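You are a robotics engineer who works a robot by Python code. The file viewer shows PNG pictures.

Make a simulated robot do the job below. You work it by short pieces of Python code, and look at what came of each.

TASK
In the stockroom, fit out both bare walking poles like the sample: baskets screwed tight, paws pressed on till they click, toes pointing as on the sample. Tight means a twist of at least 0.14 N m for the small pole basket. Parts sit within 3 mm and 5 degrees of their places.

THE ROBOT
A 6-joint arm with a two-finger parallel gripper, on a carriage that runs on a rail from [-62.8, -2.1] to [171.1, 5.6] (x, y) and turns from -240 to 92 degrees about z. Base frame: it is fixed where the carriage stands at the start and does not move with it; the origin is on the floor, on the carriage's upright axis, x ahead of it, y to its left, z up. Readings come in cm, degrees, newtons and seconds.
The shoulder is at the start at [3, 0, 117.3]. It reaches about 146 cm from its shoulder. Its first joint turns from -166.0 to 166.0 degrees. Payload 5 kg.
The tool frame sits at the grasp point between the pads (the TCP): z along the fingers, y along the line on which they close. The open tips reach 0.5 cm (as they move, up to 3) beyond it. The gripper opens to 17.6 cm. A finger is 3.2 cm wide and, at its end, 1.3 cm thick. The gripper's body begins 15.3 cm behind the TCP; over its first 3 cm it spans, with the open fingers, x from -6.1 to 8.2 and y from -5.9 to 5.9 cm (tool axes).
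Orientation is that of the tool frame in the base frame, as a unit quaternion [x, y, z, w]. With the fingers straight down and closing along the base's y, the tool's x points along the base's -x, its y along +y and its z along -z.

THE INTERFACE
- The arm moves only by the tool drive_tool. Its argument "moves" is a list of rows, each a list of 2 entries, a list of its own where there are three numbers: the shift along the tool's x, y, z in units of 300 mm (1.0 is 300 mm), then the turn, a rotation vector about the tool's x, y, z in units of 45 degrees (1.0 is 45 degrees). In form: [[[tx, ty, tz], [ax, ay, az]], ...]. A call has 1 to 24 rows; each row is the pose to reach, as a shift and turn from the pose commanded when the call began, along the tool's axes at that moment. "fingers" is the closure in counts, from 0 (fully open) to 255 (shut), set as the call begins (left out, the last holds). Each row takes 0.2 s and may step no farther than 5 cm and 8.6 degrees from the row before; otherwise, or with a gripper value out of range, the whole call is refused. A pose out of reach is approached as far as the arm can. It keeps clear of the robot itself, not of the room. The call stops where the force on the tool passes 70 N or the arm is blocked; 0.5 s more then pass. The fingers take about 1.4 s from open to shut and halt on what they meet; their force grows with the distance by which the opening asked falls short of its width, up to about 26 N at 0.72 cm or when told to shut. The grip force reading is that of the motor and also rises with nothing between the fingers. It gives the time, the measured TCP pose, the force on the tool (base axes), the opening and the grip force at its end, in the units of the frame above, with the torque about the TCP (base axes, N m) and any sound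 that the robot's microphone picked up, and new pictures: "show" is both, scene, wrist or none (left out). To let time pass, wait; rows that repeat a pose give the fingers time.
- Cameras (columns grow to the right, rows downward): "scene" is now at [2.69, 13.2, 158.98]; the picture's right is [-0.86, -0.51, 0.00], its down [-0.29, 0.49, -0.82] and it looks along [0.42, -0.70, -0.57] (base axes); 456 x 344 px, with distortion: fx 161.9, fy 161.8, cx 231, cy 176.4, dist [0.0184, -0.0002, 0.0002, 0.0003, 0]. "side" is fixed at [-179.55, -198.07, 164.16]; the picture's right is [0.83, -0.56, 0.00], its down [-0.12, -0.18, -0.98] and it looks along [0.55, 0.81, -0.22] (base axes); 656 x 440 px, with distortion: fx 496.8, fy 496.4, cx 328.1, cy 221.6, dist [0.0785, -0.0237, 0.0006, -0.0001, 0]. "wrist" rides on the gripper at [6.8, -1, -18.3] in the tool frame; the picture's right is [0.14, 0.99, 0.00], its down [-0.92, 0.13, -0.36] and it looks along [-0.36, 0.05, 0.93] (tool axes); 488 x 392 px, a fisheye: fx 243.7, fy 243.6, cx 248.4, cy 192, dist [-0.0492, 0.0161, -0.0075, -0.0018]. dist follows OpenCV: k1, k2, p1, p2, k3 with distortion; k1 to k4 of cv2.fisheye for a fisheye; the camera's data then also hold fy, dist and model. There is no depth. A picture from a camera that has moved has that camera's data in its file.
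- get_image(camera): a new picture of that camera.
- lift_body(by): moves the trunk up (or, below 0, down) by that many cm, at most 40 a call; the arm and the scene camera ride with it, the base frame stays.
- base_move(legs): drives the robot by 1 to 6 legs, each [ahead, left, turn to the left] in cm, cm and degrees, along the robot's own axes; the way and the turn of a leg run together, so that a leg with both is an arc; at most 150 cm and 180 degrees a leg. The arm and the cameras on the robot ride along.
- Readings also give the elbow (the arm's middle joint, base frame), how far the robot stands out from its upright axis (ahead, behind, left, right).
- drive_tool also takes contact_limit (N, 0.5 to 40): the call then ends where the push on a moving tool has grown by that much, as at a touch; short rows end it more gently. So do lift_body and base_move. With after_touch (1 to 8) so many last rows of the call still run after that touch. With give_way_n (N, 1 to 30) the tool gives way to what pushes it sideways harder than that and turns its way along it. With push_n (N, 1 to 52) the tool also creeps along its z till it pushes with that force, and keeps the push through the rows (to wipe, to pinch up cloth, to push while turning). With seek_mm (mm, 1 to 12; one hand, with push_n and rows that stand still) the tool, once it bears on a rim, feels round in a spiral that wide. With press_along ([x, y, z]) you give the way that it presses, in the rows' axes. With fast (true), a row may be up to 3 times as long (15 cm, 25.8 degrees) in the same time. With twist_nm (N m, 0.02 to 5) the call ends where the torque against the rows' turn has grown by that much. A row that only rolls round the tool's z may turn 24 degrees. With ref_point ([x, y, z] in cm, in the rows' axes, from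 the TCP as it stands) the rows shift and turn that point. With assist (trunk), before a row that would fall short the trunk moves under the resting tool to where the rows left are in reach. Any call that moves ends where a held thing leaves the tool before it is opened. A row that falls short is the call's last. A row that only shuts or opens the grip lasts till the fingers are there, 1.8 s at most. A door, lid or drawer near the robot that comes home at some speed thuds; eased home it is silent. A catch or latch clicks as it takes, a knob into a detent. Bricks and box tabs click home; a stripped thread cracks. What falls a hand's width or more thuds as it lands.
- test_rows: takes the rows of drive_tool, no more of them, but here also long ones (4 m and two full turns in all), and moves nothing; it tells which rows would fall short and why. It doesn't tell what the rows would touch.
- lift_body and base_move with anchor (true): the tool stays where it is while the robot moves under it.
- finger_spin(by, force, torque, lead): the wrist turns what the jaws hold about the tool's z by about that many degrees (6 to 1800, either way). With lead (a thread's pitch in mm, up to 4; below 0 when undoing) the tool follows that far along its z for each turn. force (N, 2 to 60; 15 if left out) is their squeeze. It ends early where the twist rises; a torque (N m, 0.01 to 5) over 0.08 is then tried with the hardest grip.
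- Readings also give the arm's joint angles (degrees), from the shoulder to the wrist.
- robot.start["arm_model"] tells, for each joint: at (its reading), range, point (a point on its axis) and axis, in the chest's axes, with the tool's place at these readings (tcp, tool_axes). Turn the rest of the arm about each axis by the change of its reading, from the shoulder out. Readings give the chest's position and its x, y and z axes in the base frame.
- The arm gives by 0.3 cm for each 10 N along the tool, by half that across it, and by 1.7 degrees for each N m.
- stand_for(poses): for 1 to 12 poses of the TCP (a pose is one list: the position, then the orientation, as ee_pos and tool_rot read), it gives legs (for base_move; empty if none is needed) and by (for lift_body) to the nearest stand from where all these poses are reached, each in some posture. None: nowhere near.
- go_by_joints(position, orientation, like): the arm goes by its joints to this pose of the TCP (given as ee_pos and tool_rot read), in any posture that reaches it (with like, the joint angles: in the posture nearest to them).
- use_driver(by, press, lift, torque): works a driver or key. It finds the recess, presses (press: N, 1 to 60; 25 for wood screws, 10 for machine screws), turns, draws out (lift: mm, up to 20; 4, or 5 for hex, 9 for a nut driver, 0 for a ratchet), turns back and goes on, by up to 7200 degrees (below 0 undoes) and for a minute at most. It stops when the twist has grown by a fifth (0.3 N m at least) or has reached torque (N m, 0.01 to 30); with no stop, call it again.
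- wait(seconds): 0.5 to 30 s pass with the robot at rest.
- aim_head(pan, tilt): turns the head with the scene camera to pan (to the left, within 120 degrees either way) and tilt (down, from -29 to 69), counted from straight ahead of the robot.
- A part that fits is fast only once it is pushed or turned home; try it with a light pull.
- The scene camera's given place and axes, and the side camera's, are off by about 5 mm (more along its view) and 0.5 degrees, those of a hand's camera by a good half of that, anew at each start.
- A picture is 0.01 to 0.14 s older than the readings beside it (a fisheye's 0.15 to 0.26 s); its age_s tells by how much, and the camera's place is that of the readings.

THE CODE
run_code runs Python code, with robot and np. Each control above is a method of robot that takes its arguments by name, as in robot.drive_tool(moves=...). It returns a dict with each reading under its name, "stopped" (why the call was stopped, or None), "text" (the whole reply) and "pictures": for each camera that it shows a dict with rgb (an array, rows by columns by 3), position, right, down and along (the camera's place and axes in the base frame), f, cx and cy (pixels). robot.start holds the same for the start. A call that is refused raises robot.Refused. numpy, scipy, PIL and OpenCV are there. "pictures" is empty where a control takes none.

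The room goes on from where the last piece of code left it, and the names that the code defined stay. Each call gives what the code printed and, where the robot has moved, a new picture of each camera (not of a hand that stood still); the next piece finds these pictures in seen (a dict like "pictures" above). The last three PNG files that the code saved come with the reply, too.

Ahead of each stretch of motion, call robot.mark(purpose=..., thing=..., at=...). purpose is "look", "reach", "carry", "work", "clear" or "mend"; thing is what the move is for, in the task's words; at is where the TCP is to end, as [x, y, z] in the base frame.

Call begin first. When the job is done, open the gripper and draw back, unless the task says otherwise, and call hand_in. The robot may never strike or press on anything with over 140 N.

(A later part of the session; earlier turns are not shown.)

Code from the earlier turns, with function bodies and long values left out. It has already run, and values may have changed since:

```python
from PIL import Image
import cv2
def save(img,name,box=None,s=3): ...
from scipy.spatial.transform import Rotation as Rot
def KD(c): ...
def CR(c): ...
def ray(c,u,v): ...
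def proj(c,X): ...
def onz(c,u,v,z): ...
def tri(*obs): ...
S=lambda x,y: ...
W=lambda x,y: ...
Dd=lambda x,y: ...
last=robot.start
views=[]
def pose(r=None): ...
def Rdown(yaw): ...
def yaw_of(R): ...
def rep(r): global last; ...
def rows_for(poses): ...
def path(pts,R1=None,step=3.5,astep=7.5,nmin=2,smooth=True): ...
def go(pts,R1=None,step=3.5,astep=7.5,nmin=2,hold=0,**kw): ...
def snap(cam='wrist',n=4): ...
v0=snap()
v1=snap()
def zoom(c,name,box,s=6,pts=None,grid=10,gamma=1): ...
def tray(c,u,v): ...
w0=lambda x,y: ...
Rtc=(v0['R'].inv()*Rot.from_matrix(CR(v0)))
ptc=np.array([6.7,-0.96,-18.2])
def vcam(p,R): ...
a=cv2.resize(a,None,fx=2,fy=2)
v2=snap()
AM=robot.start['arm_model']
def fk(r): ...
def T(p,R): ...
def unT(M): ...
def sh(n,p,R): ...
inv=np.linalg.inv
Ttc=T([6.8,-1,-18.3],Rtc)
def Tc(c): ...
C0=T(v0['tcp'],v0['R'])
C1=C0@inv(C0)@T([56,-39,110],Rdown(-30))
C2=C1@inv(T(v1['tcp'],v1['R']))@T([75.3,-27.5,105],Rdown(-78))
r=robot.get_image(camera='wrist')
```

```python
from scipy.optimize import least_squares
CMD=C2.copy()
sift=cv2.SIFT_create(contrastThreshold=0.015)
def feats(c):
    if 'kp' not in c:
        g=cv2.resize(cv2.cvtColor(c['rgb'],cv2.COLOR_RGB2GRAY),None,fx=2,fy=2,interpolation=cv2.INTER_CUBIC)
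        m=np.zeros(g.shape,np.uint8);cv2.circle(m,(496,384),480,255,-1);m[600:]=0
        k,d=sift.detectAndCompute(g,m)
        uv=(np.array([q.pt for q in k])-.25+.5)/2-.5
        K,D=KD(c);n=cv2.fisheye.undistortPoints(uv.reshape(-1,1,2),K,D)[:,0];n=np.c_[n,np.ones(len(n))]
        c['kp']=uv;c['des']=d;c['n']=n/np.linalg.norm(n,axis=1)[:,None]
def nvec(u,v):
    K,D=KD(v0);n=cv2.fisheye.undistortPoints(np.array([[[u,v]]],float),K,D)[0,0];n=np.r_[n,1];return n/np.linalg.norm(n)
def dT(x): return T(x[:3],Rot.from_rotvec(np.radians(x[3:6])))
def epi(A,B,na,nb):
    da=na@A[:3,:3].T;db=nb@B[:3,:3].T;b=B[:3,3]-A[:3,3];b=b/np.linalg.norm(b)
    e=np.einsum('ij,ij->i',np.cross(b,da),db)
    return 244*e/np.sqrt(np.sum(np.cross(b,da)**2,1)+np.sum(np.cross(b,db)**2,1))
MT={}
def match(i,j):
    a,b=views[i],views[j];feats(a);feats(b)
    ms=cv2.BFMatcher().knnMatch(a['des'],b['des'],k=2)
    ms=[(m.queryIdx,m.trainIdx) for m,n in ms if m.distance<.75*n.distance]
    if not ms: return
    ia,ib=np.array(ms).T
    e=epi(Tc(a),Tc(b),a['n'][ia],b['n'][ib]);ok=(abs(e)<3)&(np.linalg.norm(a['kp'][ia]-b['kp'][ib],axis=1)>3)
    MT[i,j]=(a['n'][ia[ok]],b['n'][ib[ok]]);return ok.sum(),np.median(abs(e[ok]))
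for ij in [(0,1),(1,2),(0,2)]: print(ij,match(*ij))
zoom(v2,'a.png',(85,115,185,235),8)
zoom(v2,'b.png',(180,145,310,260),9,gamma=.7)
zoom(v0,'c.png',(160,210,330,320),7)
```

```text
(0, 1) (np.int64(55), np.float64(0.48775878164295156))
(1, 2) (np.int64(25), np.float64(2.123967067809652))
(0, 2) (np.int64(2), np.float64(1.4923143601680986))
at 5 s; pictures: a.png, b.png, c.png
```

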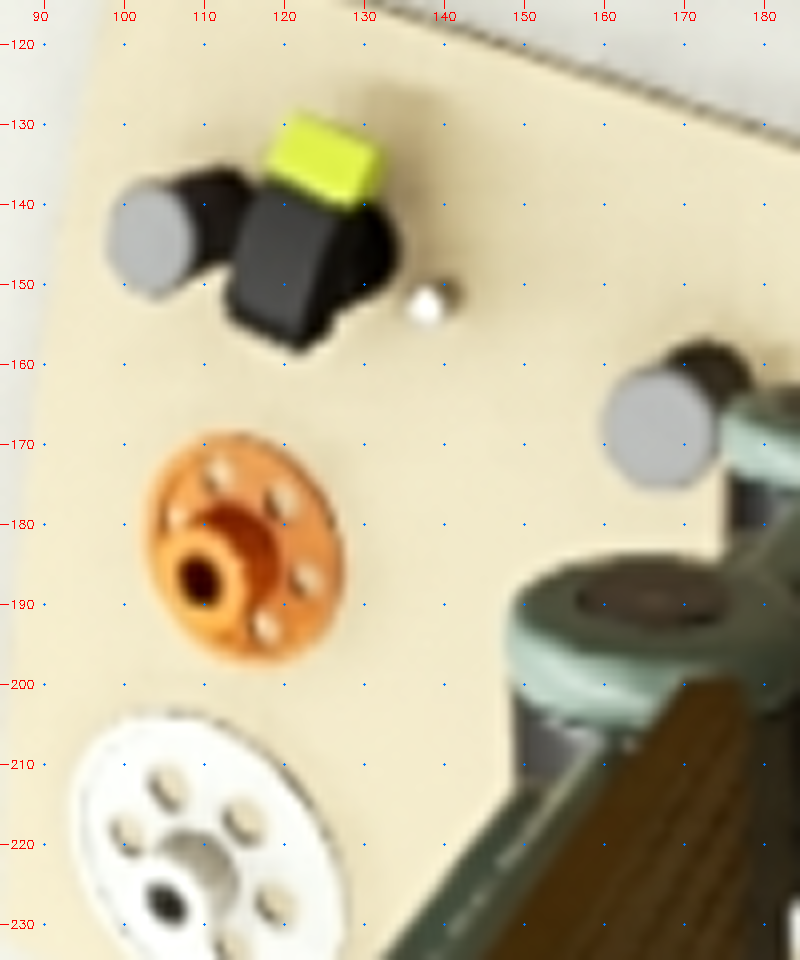

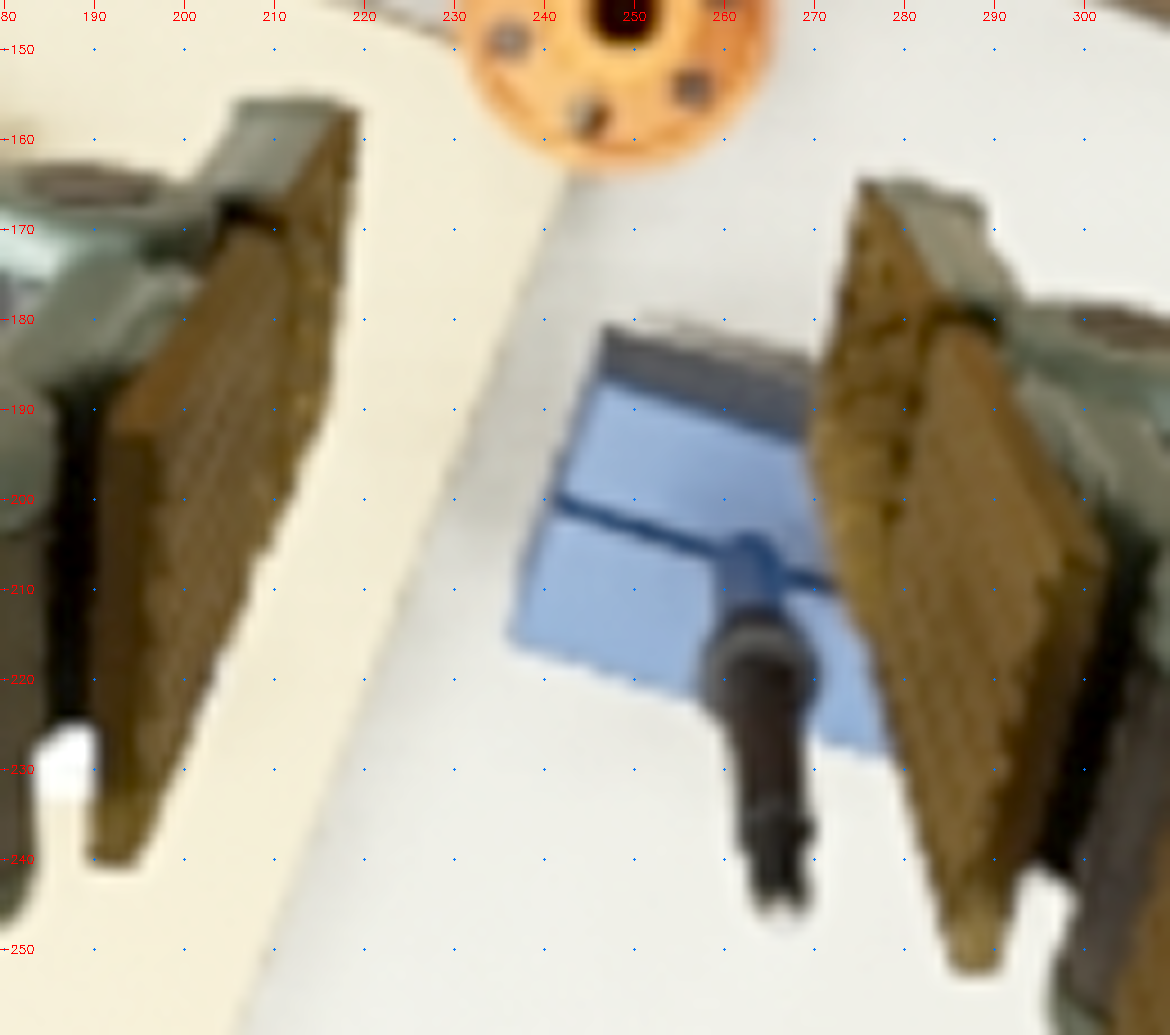

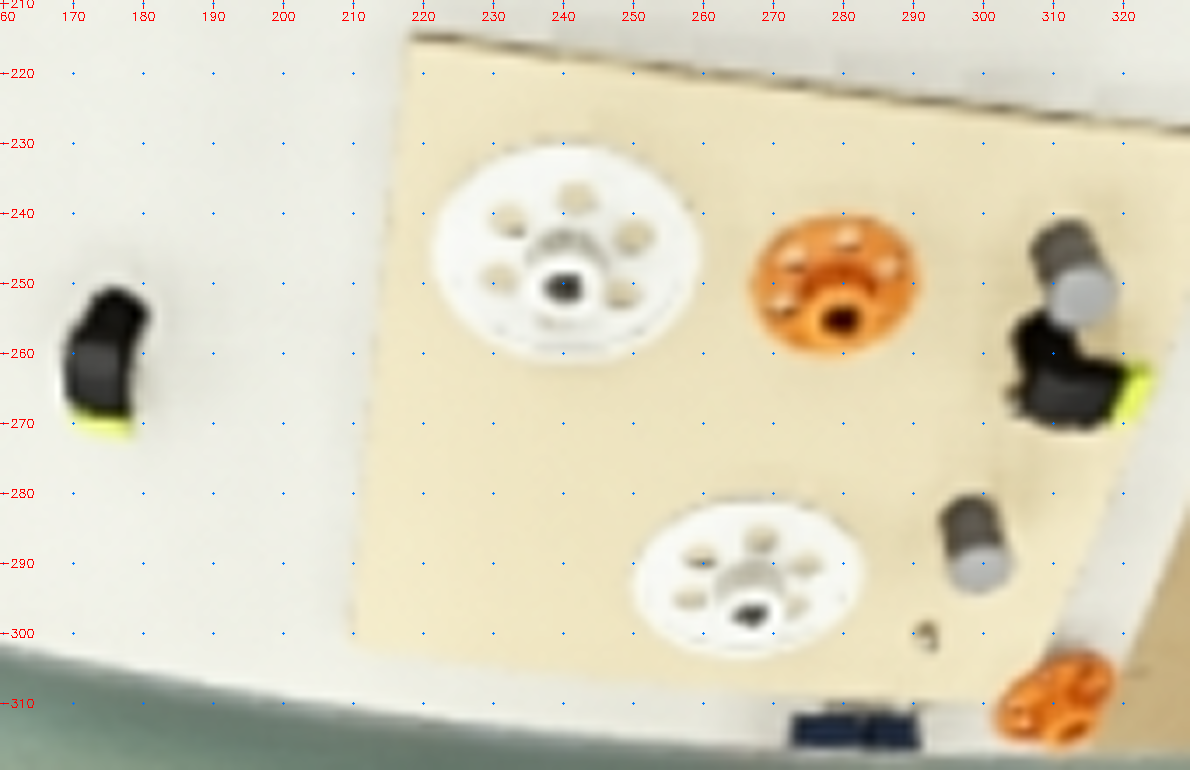

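```python
OBS={'b1':{0:(279.7,255.2),1:(225.6,140.2),2:(109.4,187.1)},
'w1':{0:(240.1,250.6),1:(179,159.8),2:(105.2,227.4)},
'w2':{0:(266.7,297.4),1:(254.4,212.4)},
'cap1':{0:(314.3,251.9),1:(263.4,111.4),2:(103.2,144.4)},
'cap2':{0:(299.6,290.6),2:(166.6,168.2)},
'peg1':{1:(275.1,145),2:(137.6,152.6)},
'b2':{0:(312.6,313.8),2:(248.9,145.8)}}
FT=[((219.4,156.7),1,-1),((275.1,164.4),1,1),((216.1,188.8),-1,-1),((269.4,195.8),-1,1)]
def projT(M,X):
    K,D=KD(v0);q=(np.atleast_2d(X)-M[:3,3])@M[:3,:3]
    return cv2.fisheye.projectPoints(q.reshape(-1,1,3).astype(float),np.zeros(3),np.zeros(3),K,D)[0][:,0]
def triT(lst):
    A=np.zeros((3,3));b=np.zeros(3)
    for M,uv in lst:
        d=M[:3,:3]@nvec(*uv);Q=np.eye(3)-np.outer(d,d);A+=Q;b+=Q@M[:3,3]
    return np.linalg.solve(A,b)
def resid(x,useft=True,verbose=False):
    E=dT(x);r=[x[:3]/.3,x[3:6]/.3]
    for k,o in OBS.items():
        if len(o)<2: continue
        l=[(Tc(views[i])@E,uv) for i,uv in o.items()];X=triT(l)
        e=np.concatenate([projT(M,X)[0]-uv for M,uv in l]);r.append(e/.25)
        if verbose: print(k,X,e)
    for (i,j),(na,nb) in MT.items():
        e=epi(Tc(views[i])@E,Tc(views[j])@E,na,nb);r.append(e/.35)
        if verbose: print(i,j,len(e),np.median(abs(e)).round(2))
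    e=np.concatenate([projT(Ttc@E,[sx*x[7],sy*2.445,x[6]])[0]-uv for uv,sx,sy in FT])
    if verbose: print('ft',e)
    r.append(e/(.4 if useft else 40));r.append([(x[6]-2.7)/.4,(x[7]-1.5)/.2])
    return np.concatenate(r)
for u in (False,True):
    s=least_squares(resid,np.r_[np.zeros(6),2.7,1.5],args=(u,),loss='soft_l1');print(s.x,np.sqrt(np.diag(inv(s.jac.T@s.jac))));resid(s.x,u,True)
XC=s.x;E=dT(XC)
```

```text
[ 1.18 -1.38 -0.16  0.64  0.6   0.33  2.73  1.5 ] [0.13 0.24 0.36 0.07 0.09 0.16 0.4  0.2 ]
b1 [ 53.64 -40.48  85.3 ] [ 0.13 -0.09  0.03  0.01  0.04  0.2 ]
w1 [ 53.45 -49.89  85.25] [ 0.35 -0.13 -0.19 -0.02  0.17  0.31]
w2 [ 68.53 -40.96  85.12] [-0.18  0.13  0.15 -0.27]
cap1 [ 51.37 -32.52  86.2 ] [ 0.2  -0.08 -0.05  0.07  0.06  0.2 ]
cap2 [ 64.35 -32.87  86.09] [-0.12  0.06 -0.06 -0.2 ]
peg1 [ 57.91 -32.63  84.26] [ 0.25 -0.35  0.11  0.43]
b2 [ 75.85 -25.25  84.66] [-0.41  0.22 -0.22 -0.86]
0 1 55 0.3
1 2 25 0.21
0 2 2 1.02
ft [-10.76  21.2  -12.44  20.36  -9.96  19.39 -11.8   18.83]
[0.07 0.58 0.03 0.97 0.88 0.41 2.66 1.52] [0.05 0.12 0.27 0.07 0.05 0.07 0.34 0.03]
b1 [ 54.41 -41.57  87.3 ] [-0.09  0.44  0.3  -1.81  0.7   1.05]
w1 [ 54.22 -50.63  87.17] [ 0.28  0.31  0.04 -1.8   0.83  1.31]
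w2 [ 69.01 -42.07  86.83] [-0.76  0.54  0.63 -1.16]
cap1 [ 52.23 -33.91  88.22] [-0.18  0.49  0.22 -1.7   0.7   0.79]
cap2 [ 64.48 -34.21  88.13] [-0.01  0.   -0.   -0.01]
peg1 [ 58.58 -34.    86.76] [ 0.97 -1.34  0.45  1.65]
b2 [ 75.48 -26.92  86.79] [-0.35  0.19 -0.19 -0.74]
0 1 55 0.32
1 2 25 0.22
0 2 2 0.21
ft [ 0.13  0.46 -1.28 -0.13  0.04  0.37 -1.09 -0.1 ]
at 5 s; pictures: none, as the robot has not moved
```

```python
def Ttool(c): return Tc(c)@inv(Ttc)
SP,SR=.1,.25
def cams(x): 
    E=dT(x);return [Tc(c)@dT(x[8+6*i:14+6*i])@E for i,c in enumerate(views)]
def resid(x,verbose=False):
    E=dT(x);r=[x[:3]/.3,x[3:6]/.3];Ms=cams(x)
    r.append((x[8:].reshape(-1,6)/[SP,SP,SP,SR,SR,SR]).ravel())
    for k,o in OBS.items():
        if len(o)<2: continue
        l=[(Ms[i],uv) for i,uv in o.items()];X=triT(l)
        e=np.concatenate([projT(M,X)[0]-uv for M,uv in l]);r.append(e/.3)
        if verbose: print(k,X,e);PT[k]=X
    for (i,j),(na,nb) in MT.items():
        e=epi(Ms[i],Ms[j],na,nb);r.append(np.sign(e)*np.sqrt(2*np.log1p((e/.4)**2/2)))
        if verbose: print(i,j,len(e),np.median(abs(e)).round(2),end='; ')
    e=np.concatenate([projT(Ttc@E,[sx*x[7],sy*2.445,x[6]])[0]-uv for uv,sx,sy in FT])
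    if verbose: print('ft',e)
    r.append(e/.4);r.append([(x[6]-2.7)/.4,(x[7]-1.5)/.2])
    return np.concatenate(r)
PT={}
def ba():
    global XC,E,MS
    x0=np.zeros(8+6*len(views));x0[:len(XC)]=XC
    s=least_squares(resid,x0,max_nfev=25);XC=s.x;E=dT(XC);MS=cams(XC)
    print(s.x[:8],np.sqrt(np.diag(inv(s.jac.T@s.jac)))[:8]);print(s.x[8:].reshape(-1,6));resid(s.x,True)
ba()
```

```text
[ 0.24  0.34  0.28  0.22  0.32 -0.02  2.45  1.5 ] [0.08 0.11 0.23 0.19 0.2  0.18 0.26 0.02]
[[ 0.   -0.01  0.01  0.   -0.12  0.22]
 [ 0.02 -0.   -0.02  0.43 -0.05 -0.04]
 [ 0.    0.03  0.01 -0.21  0.4  -0.2 ]]
b1 [ 54.63 -41.99  87.54] [-0.03 -0.04  0.08  0.07 -0.06 -0.01]
w1 [ 54.48 -51.01  87.48] [ 0.25 -0.06 -0.25  0.08  0.12  0.08]
w2 [ 68.73 -42.4   87.6 ] [ 0.04 -0.02 -0.03  0.05]
cap1 [ 52.42 -34.39  88.38] [-0.1  -0.    0.06  0.07 -0.08 -0.12]
cap2 [ 64.81 -34.64  88.39] [-0.01  0.   -0.   -0.01]
peg1 [ 58.64 -34.51  86.51] [ 0.21 -0.3   0.1   0.37]
b2 [ 75.66 -27.37  87.19] [-0.1   0.05 -0.05 -0.2 ]
0 1 55 0.19; 1 2 25 0.2; 0 2 2 0.77; ft [ 0.17  0.07 -0.06 -0.03 -0.01 -0.01 -0.11  0.02]
at 5 s; pictures: none, as the robot has not moved
```

```python
a=zoom(v2,None,(225,122,272,169),16,grid=5);b=zoom(v2,None,(92,160,139,207),16,grid=5)
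Image.fromarray(np.hstack([a,b])).save('a.png')
a=zoom(v1,None,(204,115,251,162),16,grid=5);b=zoom(v0,None,(256,227,303,274),16,grid=5)
Image.fromarray(np.hstack([a,b])).save('b.png')
a=zoom(v1,None,(318,190,350,222),22,grid=5);b=zoom(v0,None,(294,292,326,324),22,grid=5)
Image.fromarray(np.hstack([a,b])).save('c.png')
```

```text
at 5 s; pictures: a.png, b.png, c.png
```

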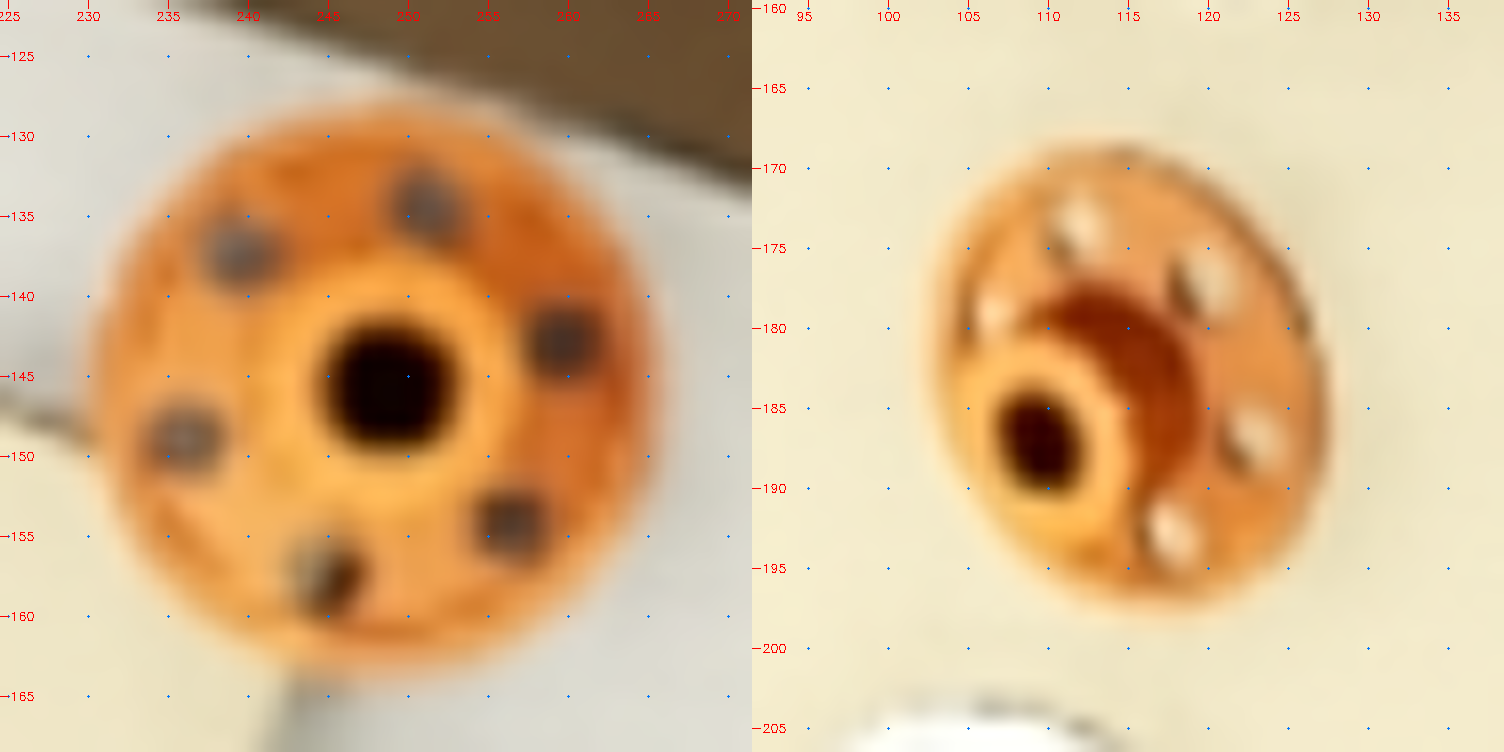

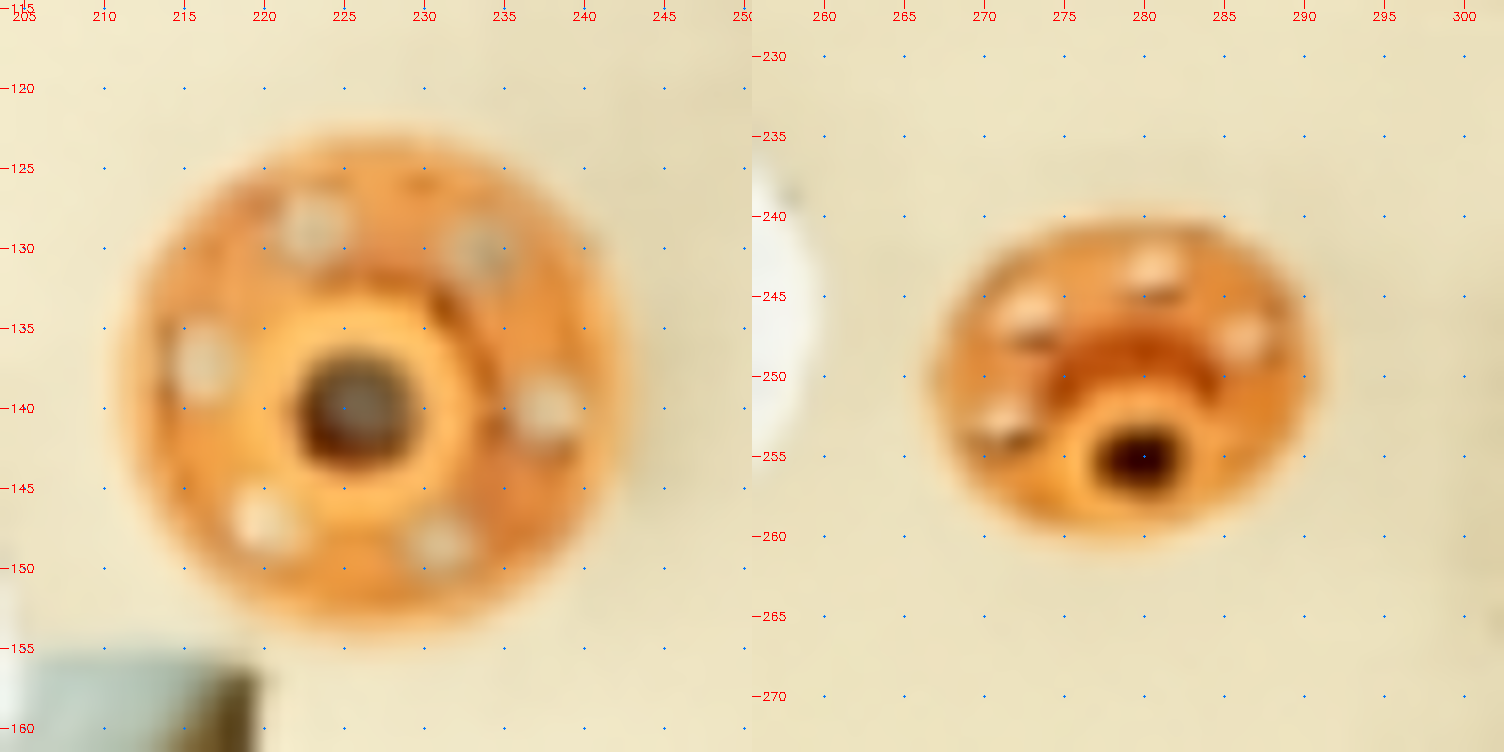

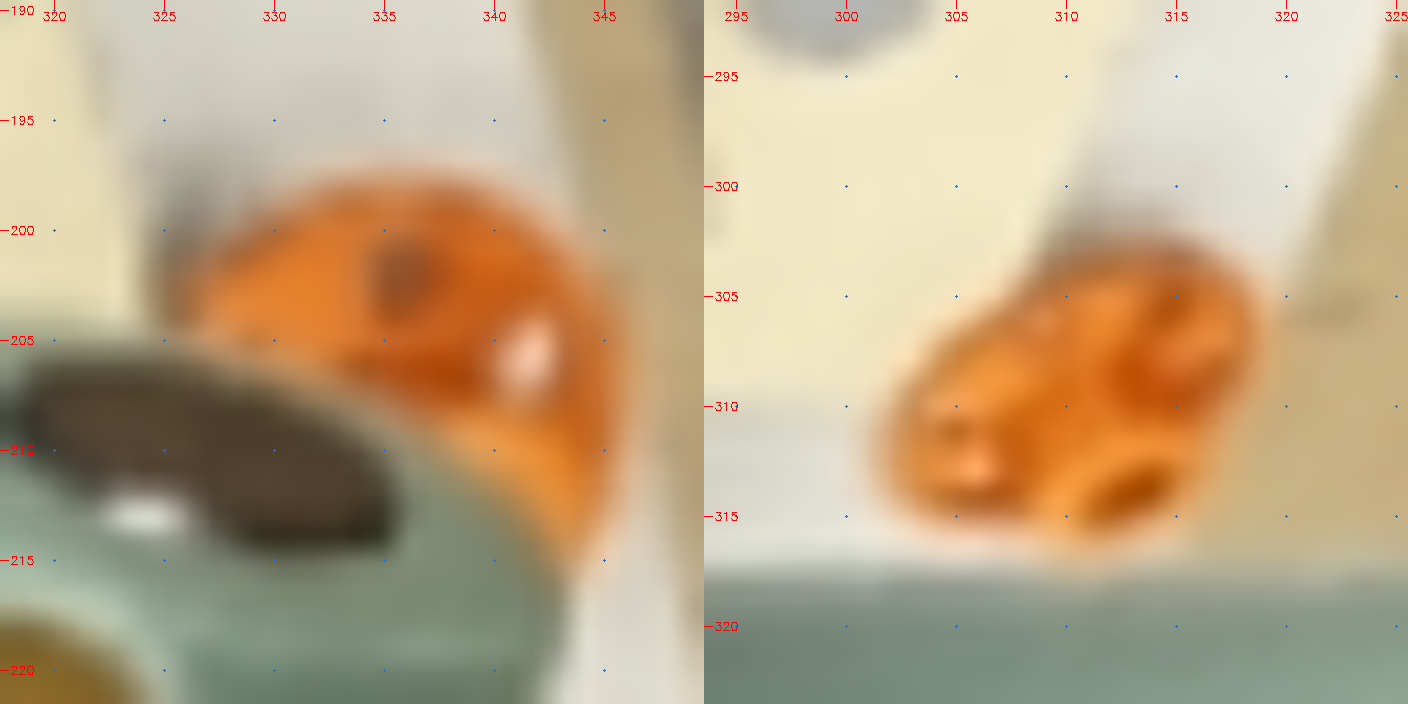

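```python
def Z(i,u,v,z):
    M=MS[i];d=M[:3,:3]@nvec(u,v);return M[:3,3]+d*(z-M[2,3])/d[2]
def TR(d): return triT([(MS[i],uv) for i,uv in d.items()])
print('rim c',TR({0:(278.8,250.2),1:(226.9,138.6),2:(115.1,183)}))
hs=[TR({0:(280.5,243.6),1:(223.1,128.9),2:(106.3,179)}),TR({0:(286.6,247.6),1:(233.8,130.2),2:(111.7,173.9)}),TR({1:(237.7,140.2),2:(119.4,177.2)}),TR({1:(231,148.4),2:(122.6,187)}),TR({0:(271.4,253.1),1:(220,147),2:(117.4,192.9)}),TR({0:(272.9,246.6),1:(216.1,137)})]
print(np.array(hs),np.mean(hs,0))
print('rim dia',np.linalg.norm(Z(1,211,138.6,85.6)-Z(1,242.8,138.6,85.6)))
print('hub dia',np.linalg.norm(Z(2,240.6,145.6,87.2)-Z(2,256.9,145.6,87.2)),'bore',np.linalg.norm(Z(2,244.4,145.6,87.2)-Z(2,253.2,145.6,87.2)))
def circ(c,r,n=(0,0,1),k=40):
    n=np.array(n,float);n/=np.linalg.norm(n);a=np.cross(n,[0,1,0.01]);a/=np.linalg.norm(a);b=np.cross(n,a);t=np.linspace(0,2*np.pi,k,endpoint=False)
    return np.array(c)+r*(np.outer(np.cos(t),a)+np.outer(np.sin(t),b))
b=PT['b1'];pts=np.vstack([circ(b,1.2),circ(b-[0,0,1.2],1.2),circ(b-[0,0,1.9],2.75)])
a1=zoom(v2,None,(92,160,139,207),16,grid=5,pts=projT(MS[2],pts))
print('board',TR({0:(218.3,214.4),1:(143,136),2:(85,232)}),TR({1:(282.5,77.5),2:(101.5,106.5)}),TR({1:(202,256.5),2:(199,279.5)}))
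print('table',TR({1:(278.7,29.3),2:(73.5,82.3)}))
h2=np.array([(251.2,134.4),(259.8,142.9),(256.5,154.3),(244.7,157.3),(236.2,148.8),(239.7,137.5)]);print(h2.mean(0))
top=Z(2,248.8,145.55,87.2)
for uv,dz in [(h2.mean(0),87.54-np.mean(hs,0)[2]),((248.0,145.9),1.9)]:
    q=Z(2,*uv,87.2-dz);n=(top-q)/np.linalg.norm(top-q);print(top,n,np.degrees(np.arccos(n[2])),np.degrees(np.arctan2(n[1],n[0])))
pts=np.vstack([circ(top,1.2,n),circ(top-1.2*n,1.2,n),circ(top-1.9*n,2.75,n)])
a2=zoom(v0,None,(286,286,333,333),16,grid=5,pts=projT(MS[0],pts));a3=zoom(v1,None,(310,185,357,232),16,grid=5,pts=projT(MS[1],pts))
Image.fromarray(np.hstack([a1,a2,a3])).save('a.png')
print('edge',Z(2,240,122.5,84.9),Z(2,270,133,84.9),'board edge',Z(2,225,147.3,85.3),Z(2,242,165,85.3))
print('pole1',Z(2,262.8,207.5,88.3),Z(2,266.3,245,99.4),'holder',Z(2,246.5,180.7,84.9),Z(2,245.5,186.5,88))
```

```text
rim c [ 54.67 -41.95  85.41]
[[ 52.72 -41.87  85.51]
 [ 53.71 -40.29  85.54]
 [ 55.61 -40.29  85.77]
 [ 56.54 -41.98  85.65]
 [ 55.57 -43.62  85.62]
 [ 53.62 -43.58  85.72]] [ 54.63 -41.94  85.64]
rim dia 5.605024184205835
hub dia 2.4390011680190993 bore 1.3163848059362364
board [ 47.49 -56.78  84.91] [ 48.06 -28.9   84.86] [ 75.67 -57.33  85.01]
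table [ 39.   -25.79  84.58]
[248.02 145.87]
[ 75.65 -27.36  87.2 ] [-0.01  0.21  0.98] 11.95711789987747 93.92928167147899
[ 75.65 -27.36  87.2 ] [-0.01  0.21  0.98] 12.131984790886307 93.76449226333153
edge [ 73.21 -24.73  84.9 ] [ 78.22 -24.64  84.9 ] board edge [ 72.34 -29.23  85.3 ] [ 75.87 -31.04  85.3 ]
pole1 [ 81.09 -35.62  88.3 ] [ 80.81 -35.48  99.4 ] holder [ 77.51 -33.41  84.9 ] [ 77.35 -33.38  88.  ]
at 5 s; pictures: none, as the robot has not moved
```

View /workdir/runs/start0/a.png

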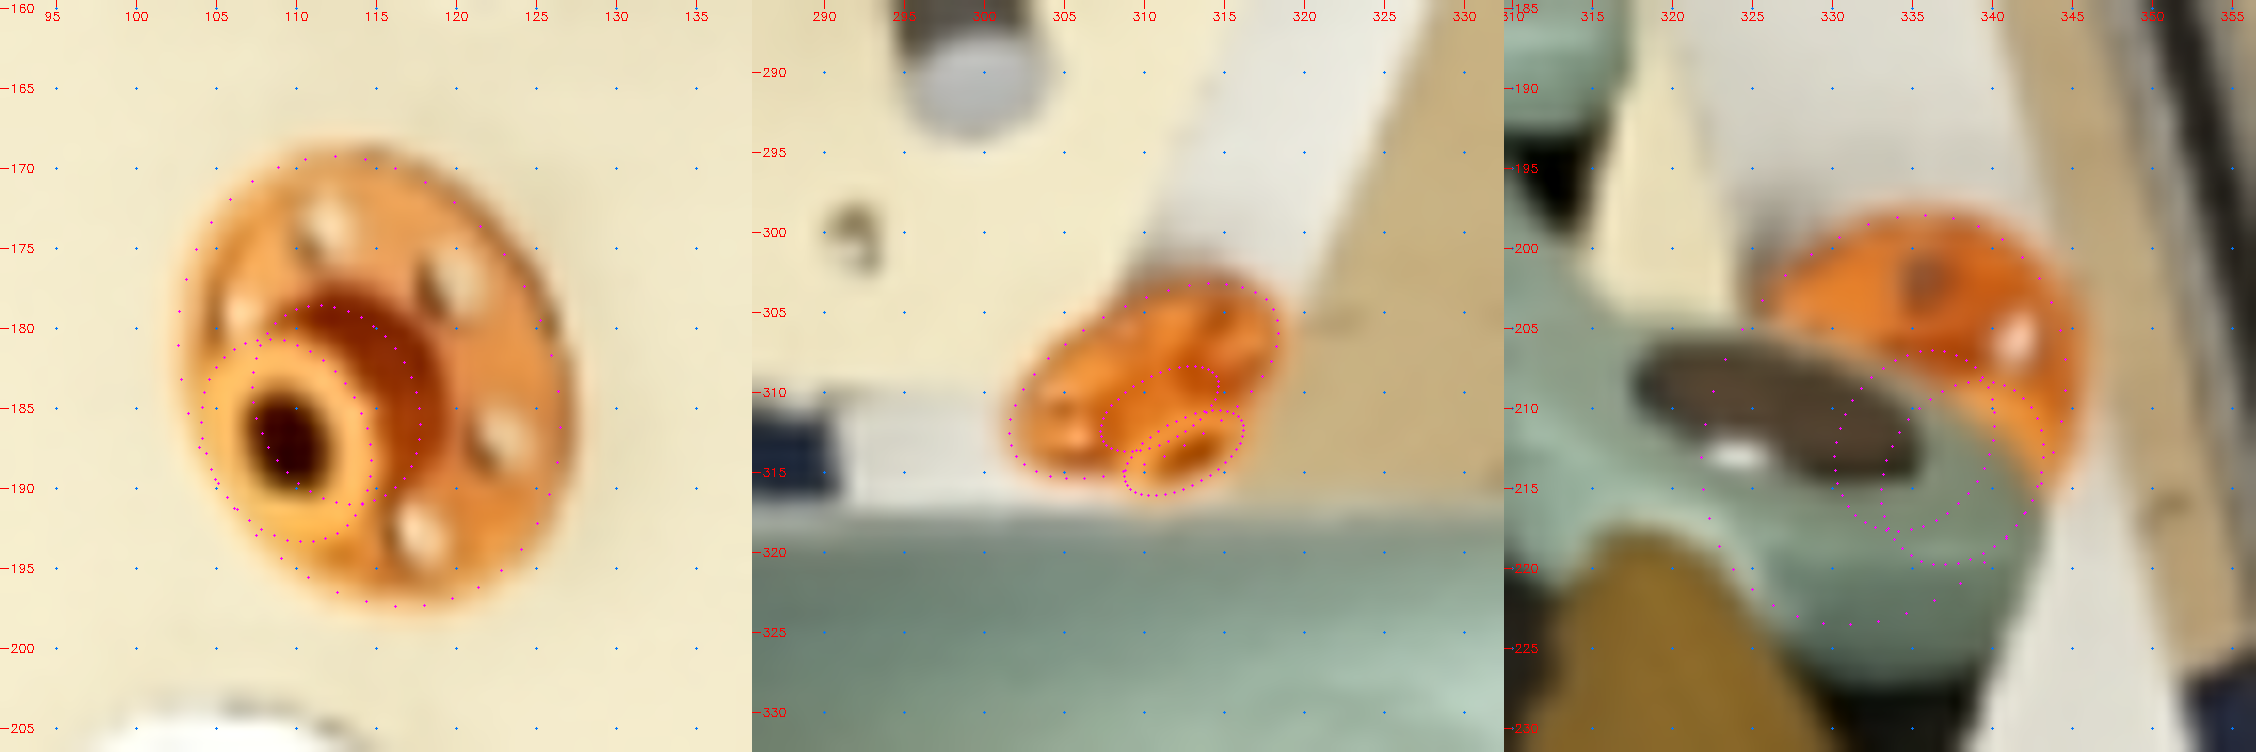

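```python
def rpose(r=None):
    r=r or last
    return np.array(r['ee_pos'],float),Rot.from_quat(r['tool_rot'])
def pose(r=None):
    return rpose(r) if r is not None else unT(CMD)
def go(pts,R1=None,step=3.5,astep=7.5,nmin=2,hold=0,**kw):
    global CMD
    ps=path(pts,R1,step,astep,nmin); ps+=[ps[-1]]*hold
    r=rep(robot.drive_tool(moves=rows_for(ps),**kw))
    CMD=T(*ps[-1])
    if r['stopped'] or 'push_n' in kw or 'give_way_n' in kw: CMD=T(*rpose(r))
    sh('cmd',*unT(CMD))
    return r
def snap(cam='wrist',n=4):
    ims=[robot.get_image(camera=cam)['pictures'][cam] for i in range(n+1)][1:]
    c=dict(ims[-1]);c['rgb']=np.mean([np.array(i['rgb'],float) for i in ims],0).round().astype(np.uint8)
    if cam=='wrist':
        c['tcp'],c['R']=rpose();c['w']=last['gripper_width'];c['cmd']=CMD.copy();views.append(c);print('view',len(views)-1)
    return c
def lean(n): 
    n=np.array(n,float)/np.linalg.norm(n);a=np.cross([0,0,1],n);s=np.linalg.norm(a)
    return Rot.from_rotvec(a/s*np.arcsin(s)) if s>1e-9 else Rot.identity()
nb2=n.copy();topb2=top.copy()
go([topb2+nb2*5.0],lean(nb2)*Rdown(-78),step=3)
v3=snap();zoom(v3,'a.png',(195,120,305,220),9)
```

```text
t 6.6 pos [ 75.78 -26.36  92.37] yaw -78.4 z [  0.52 -12.02] F [-0.1, -1.3, 0.3] T [-0.02, 0.02, -0.02] w 4.89 gf 0.0 j7 83.7 stop None
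cmd [ 75.58 -26.31  92.09] yaw -78.18 [  0.79 -12.02]
view 3
at 7 s; pictures: scene, wrist, side, a.png
```

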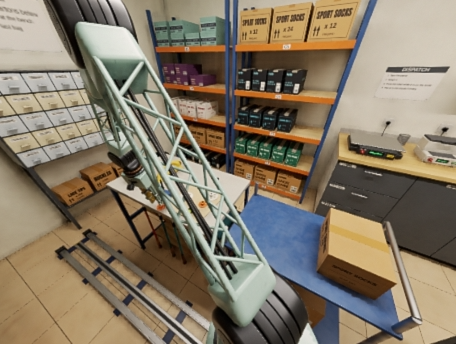

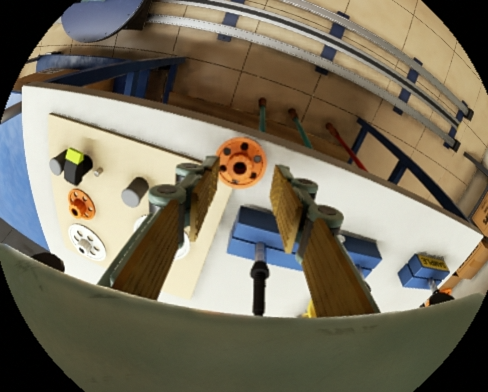

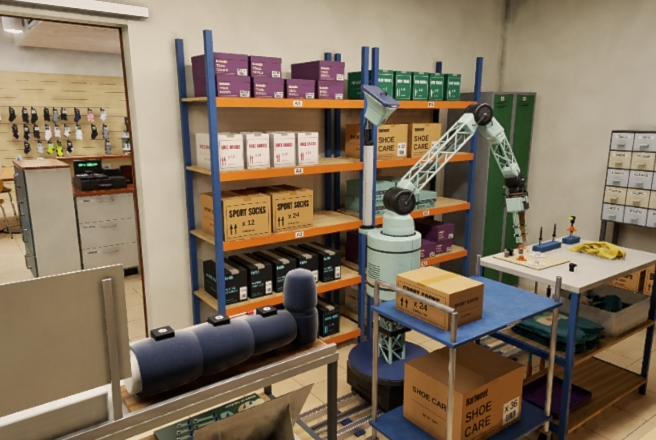

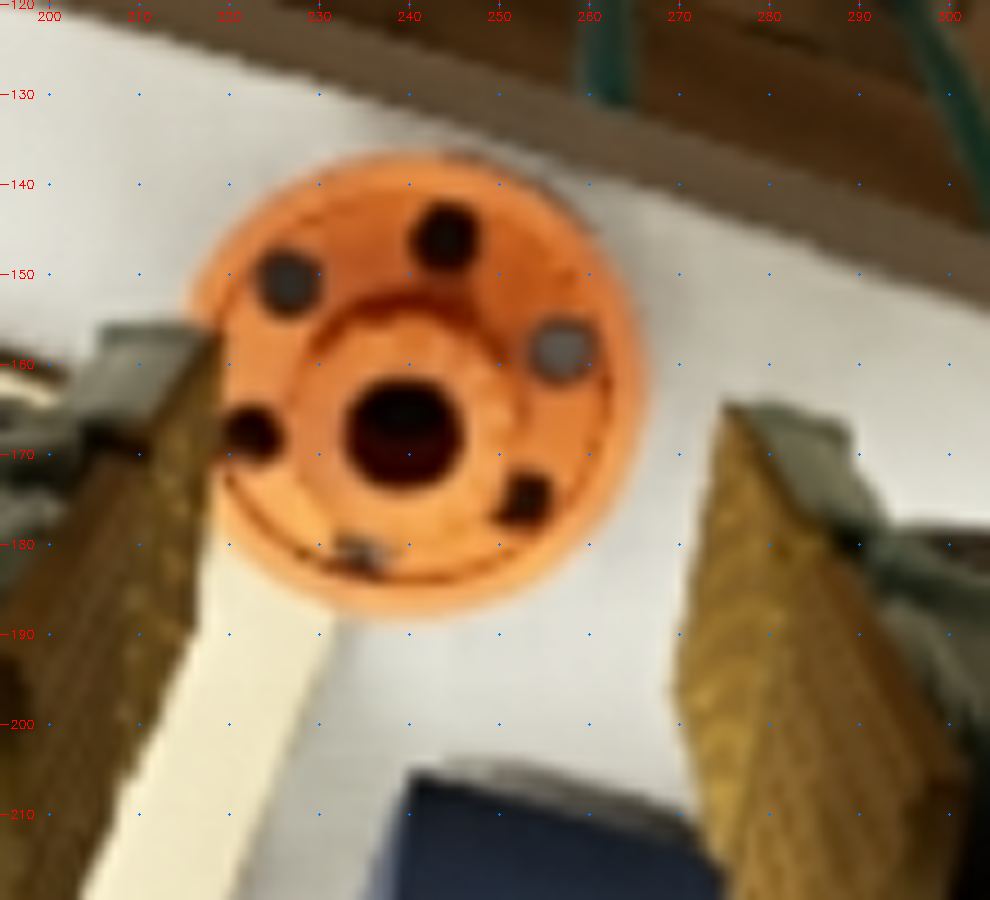

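```python
zoom(v3,'a.png',(40,135,160,265),7)
zoom(v3,'b.png',(220,230,300,325),10,gamma=.6)
zoom(v3,'c.png',(240,85,360,160),9,gamma=.6)
def blob(c,u,v,r=5,dark=True):
    g=c['rgb'][...,0].astype(float)
    if not dark: g=255-g
    for it in range(3):
        yy,xx=np.mgrid[:g.shape[0],:g.shape[1]];d=np.hypot(xx-u,yy-v);m=d<r
        bg=np.percentile(g[(d>r-1)&(d<r+.7)],25);lo=g[m].min();w=np.clip((bg-(bg-lo)*.15-g)/((bg-lo)*.55),0,1)*m
        u,v=(w*xx).sum()/w.sum(),(w*yy).sum()/w.sum()
    return (round(u,2),round(v,2))
def TZ(u,v,z):
    M=Ttc@E;d=M[:3,:3]@nvec(u,v);return M[:3,3]+d*(z-M[2,3])/d[2]
hb=blob(v3,239.5,167.7,9);hh=[blob(v3,*p,5.3) for p in [(244,146),(226.5,151),(257,158.5)]];print(hb,hh)
print(match(2,3),match(1,3))
```

```text
(np.float64(239.33), np.float64(167.66)) [(np.float64(244.12), np.float64(146.32)), (np.float64(226.64), np.float64(150.92)), (np.float64(256.83), np.float64(158.49))]
(np.int64(118), np.float64(0.7665408898587275)) (np.int64(3), np.float64(2.4026591350253437))
at 7 s; pictures: a.png, b.png, c.png
```

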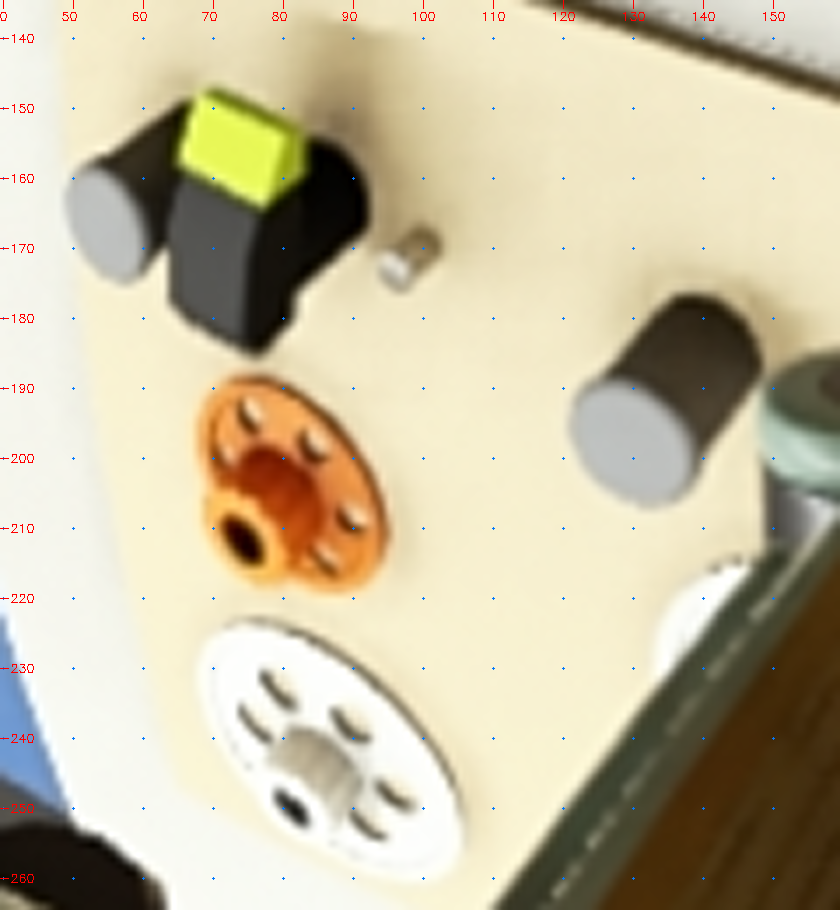

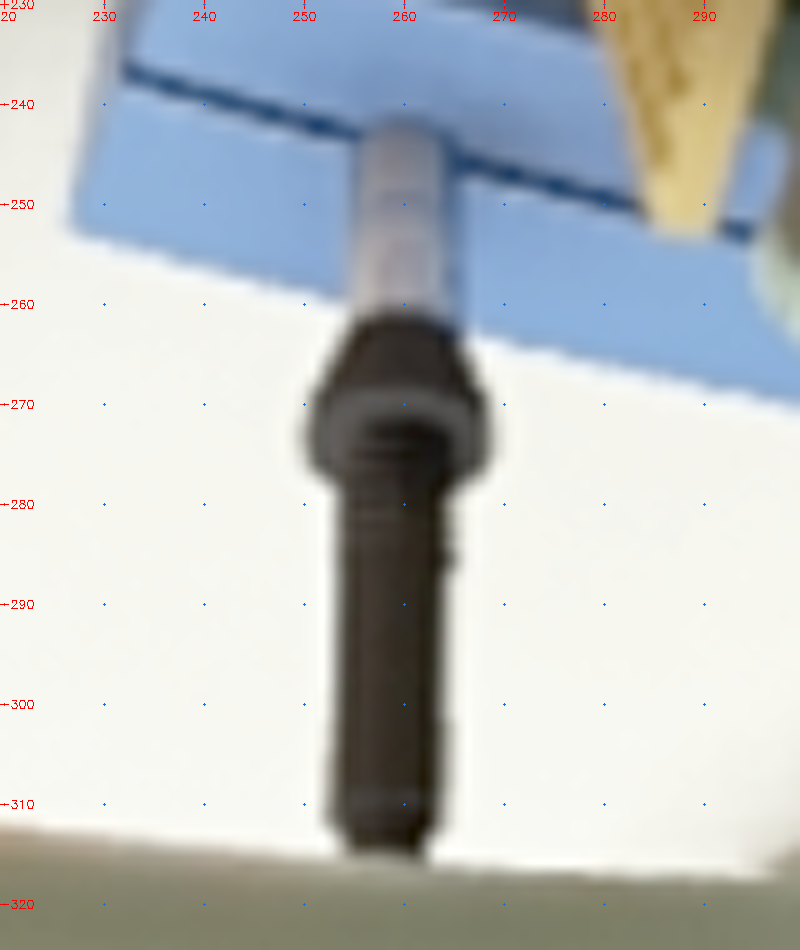

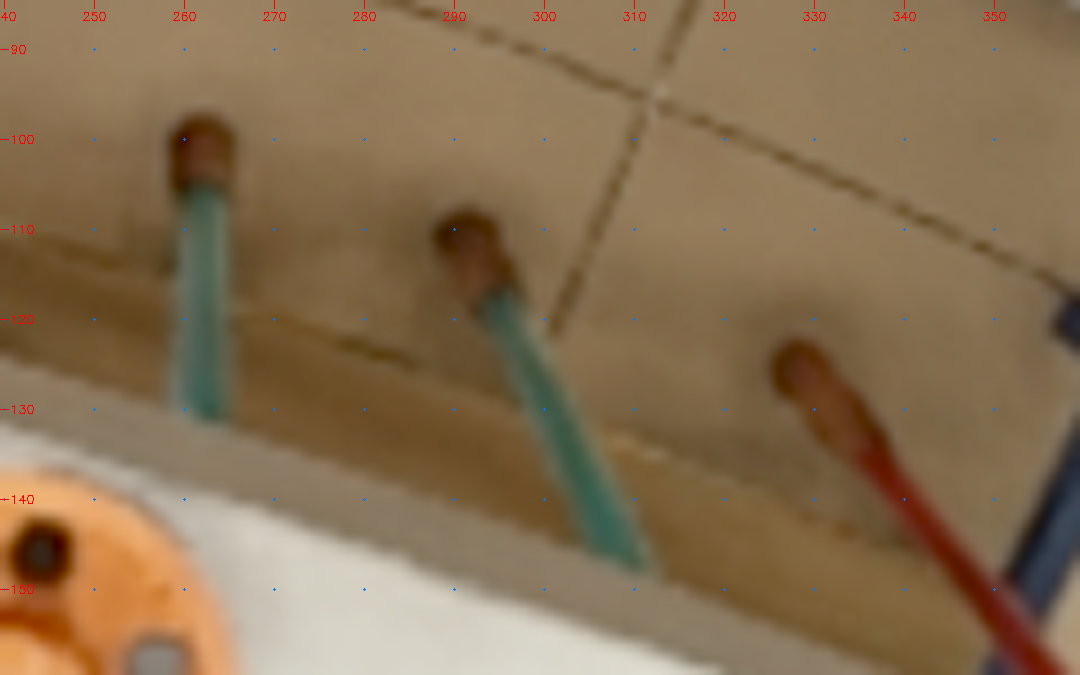

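```python
OBS['b1'][3]=(74.2,211.7);OBS['w1'][3]=(81.1,250.1);OBS['cap1'][3]=(54.9,166.4);OBS['cap2'][3]=(129.8,197.7);OBS['peg1'][3]=(96,172.9);OBS['b2'][3]=hb
OBS['b2'][2]=blob(v2,248.8,145.5,6.5)
OBS['b2h1']={2:(251.2,134.4),3:hh[0]};OBS['b2h2']={2:(239.7,137.5),3:hh[1]};OBS['b2h3']={2:(259.8,142.9),3:hh[2]}
OBS['p1col']={2:(263.9,219.9),3:(259.4,273.7)};OBS['p1foot']={2:(262.6,207.3),3:(259.9,244.6)}
OBS['slot']={2:(241.3,200.1),3:(231.8,236.5)};OBS['hc']={2:(235.7,215.3),3:(226.2,252.7)}
del MT[1,3],MT[0,2]
ba()
def tool(i): return MS[i]@inv(Ttc@E)
def intool(i,X): return (inv(tool(i))@np.r_[X,1])[:3]
q=intool(3,PT['b2']);print(q,TZ(*hb,q[2]))
h=[TZ(*p,q[2]+1.8) for p in hh];print(h,h[1]+h[2]-h[0],np.linalg.norm(h[1]-h[2])/3**.5)
print(TZ(240.7,162.2,q[2]+2.0))
```

```text
[ 0.33  0.37  0.37  0.37  0.11 -0.05  2.55  1.5 ] [0.07 0.11 0.22 0.18 0.19 0.17 0.25 0.02]
[[-0.01 -0.03  0.01 -0.04 -0.04  0.08]
 [ 0.01 -0.03 -0.02  0.56 -0.13 -0.25]
 [ 0.03 -0.07  0.07 -0.35  0.09 -0.4 ]
 [ 0.    0.11 -0.04  0.22  0.18  0.51]]
b1 [ 54.4  -42.06  87.59] [-0.05 -0.08  0.1   0.11  0.04 -0.02 -0.14  0.02]
w1 [ 54.27 -51.04  87.62] [ 0.21 -0.   -0.3   0.11  0.11  0.03 -0.03 -0.09]
w2 [ 68.41 -42.44  87.66] [ 0.07 -0.05 -0.06  0.11]
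cap1 [ 52.2  -34.49  88.4 ] [-0.06 -0.06  0.1   0.08  0.06 -0.02 -0.16  0.01]
cap2 [ 64.6  -34.71  88.35] [-0.04  0.02  0.07 -0.01 -0.13 -0.07]
peg1 [ 58.37 -34.6   86.42] [ 0.21 -0.41  0.21  0.28 -0.03  0.21]
b2 [ 75.41 -27.43  87.1 ] [-0.1   0.07 -0.1  -0.14  0.04 -0.13]
b2h1 [ 75.25 -25.95  85.01] [-0.01 -0.    0.02  0.01]
b2h2 [ 73.7  -27.02  85.15] [-0.15 -0.06  0.23  0.09]
b2h3 [ 76.96 -26.73  85.14] [-0.13 -0.03  0.19  0.05]
p1col [ 80.8  -35.66  92.45] [-0.04 -0.    0.05  0.01]
p1foot [ 80.83 -35.75  87.9 ] [-0.24 -0.04  0.32  0.06]
slot [ 77.29 -35.77  87.91] [ 0.05  0.01 -0.07 -0.02]
hc [ 77.37 -38.49  88.12] [ 0.32  0.08 -0.41 -0.11]
0 1 55 0.18; 1 2 25 0.2; 2 3 118 0.19; ft [ 0.16  0.07 -0.08 -0.02  0.01 -0.01 -0.1   0.04]
[ 0.05 -0.61  5.2 ] [ 0.03 -0.61  5.2 ]
[array([ 1.91, -0.42,  7.  ]), array([ 1.17, -2.17,  7.  ]), array([0.8 , 1.09, 7.  ])] [ 0.07 -0.66  7.  ] 1.8920634258903788
[ 0.11 -0.54  7.2 ]
at 7 s; pictures: none, as the robot has not moved
```

```python
def rel(*ds,R1=None,**kw):
    p,R=pose();return go([p+R.apply(d) for d in ds],R1,**kw)
rel([0.04,-0.55,2.0],[0.04,-0.58,3.85],step=1.5,fingers=198)
v4=snap();zoom(v4,'a.png',(195,130,305,230),9)
hb=blob(v4,245,183,10);print(hb,TZ(*hb,1.35))
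```

```text
t 7.7 pos [ 75.22 -26.97  88.95] yaw -78.2 z [  0.24 -12.21] F [-0.1, 3.2, 15.2] T [-0.01, 0.39, -0.05] w 3.99 gf 1.2 j7 86.1 stop None
cmd [ 75.06 -27.2   88.33] yaw -78.18 [  0.79 -12.02]
view 4
(np.float64(242.77), np.float64(180.59)) [ 0.01 -0.18  1.35]
at 8 s; pictures: scene, wrist, side, a.png
```

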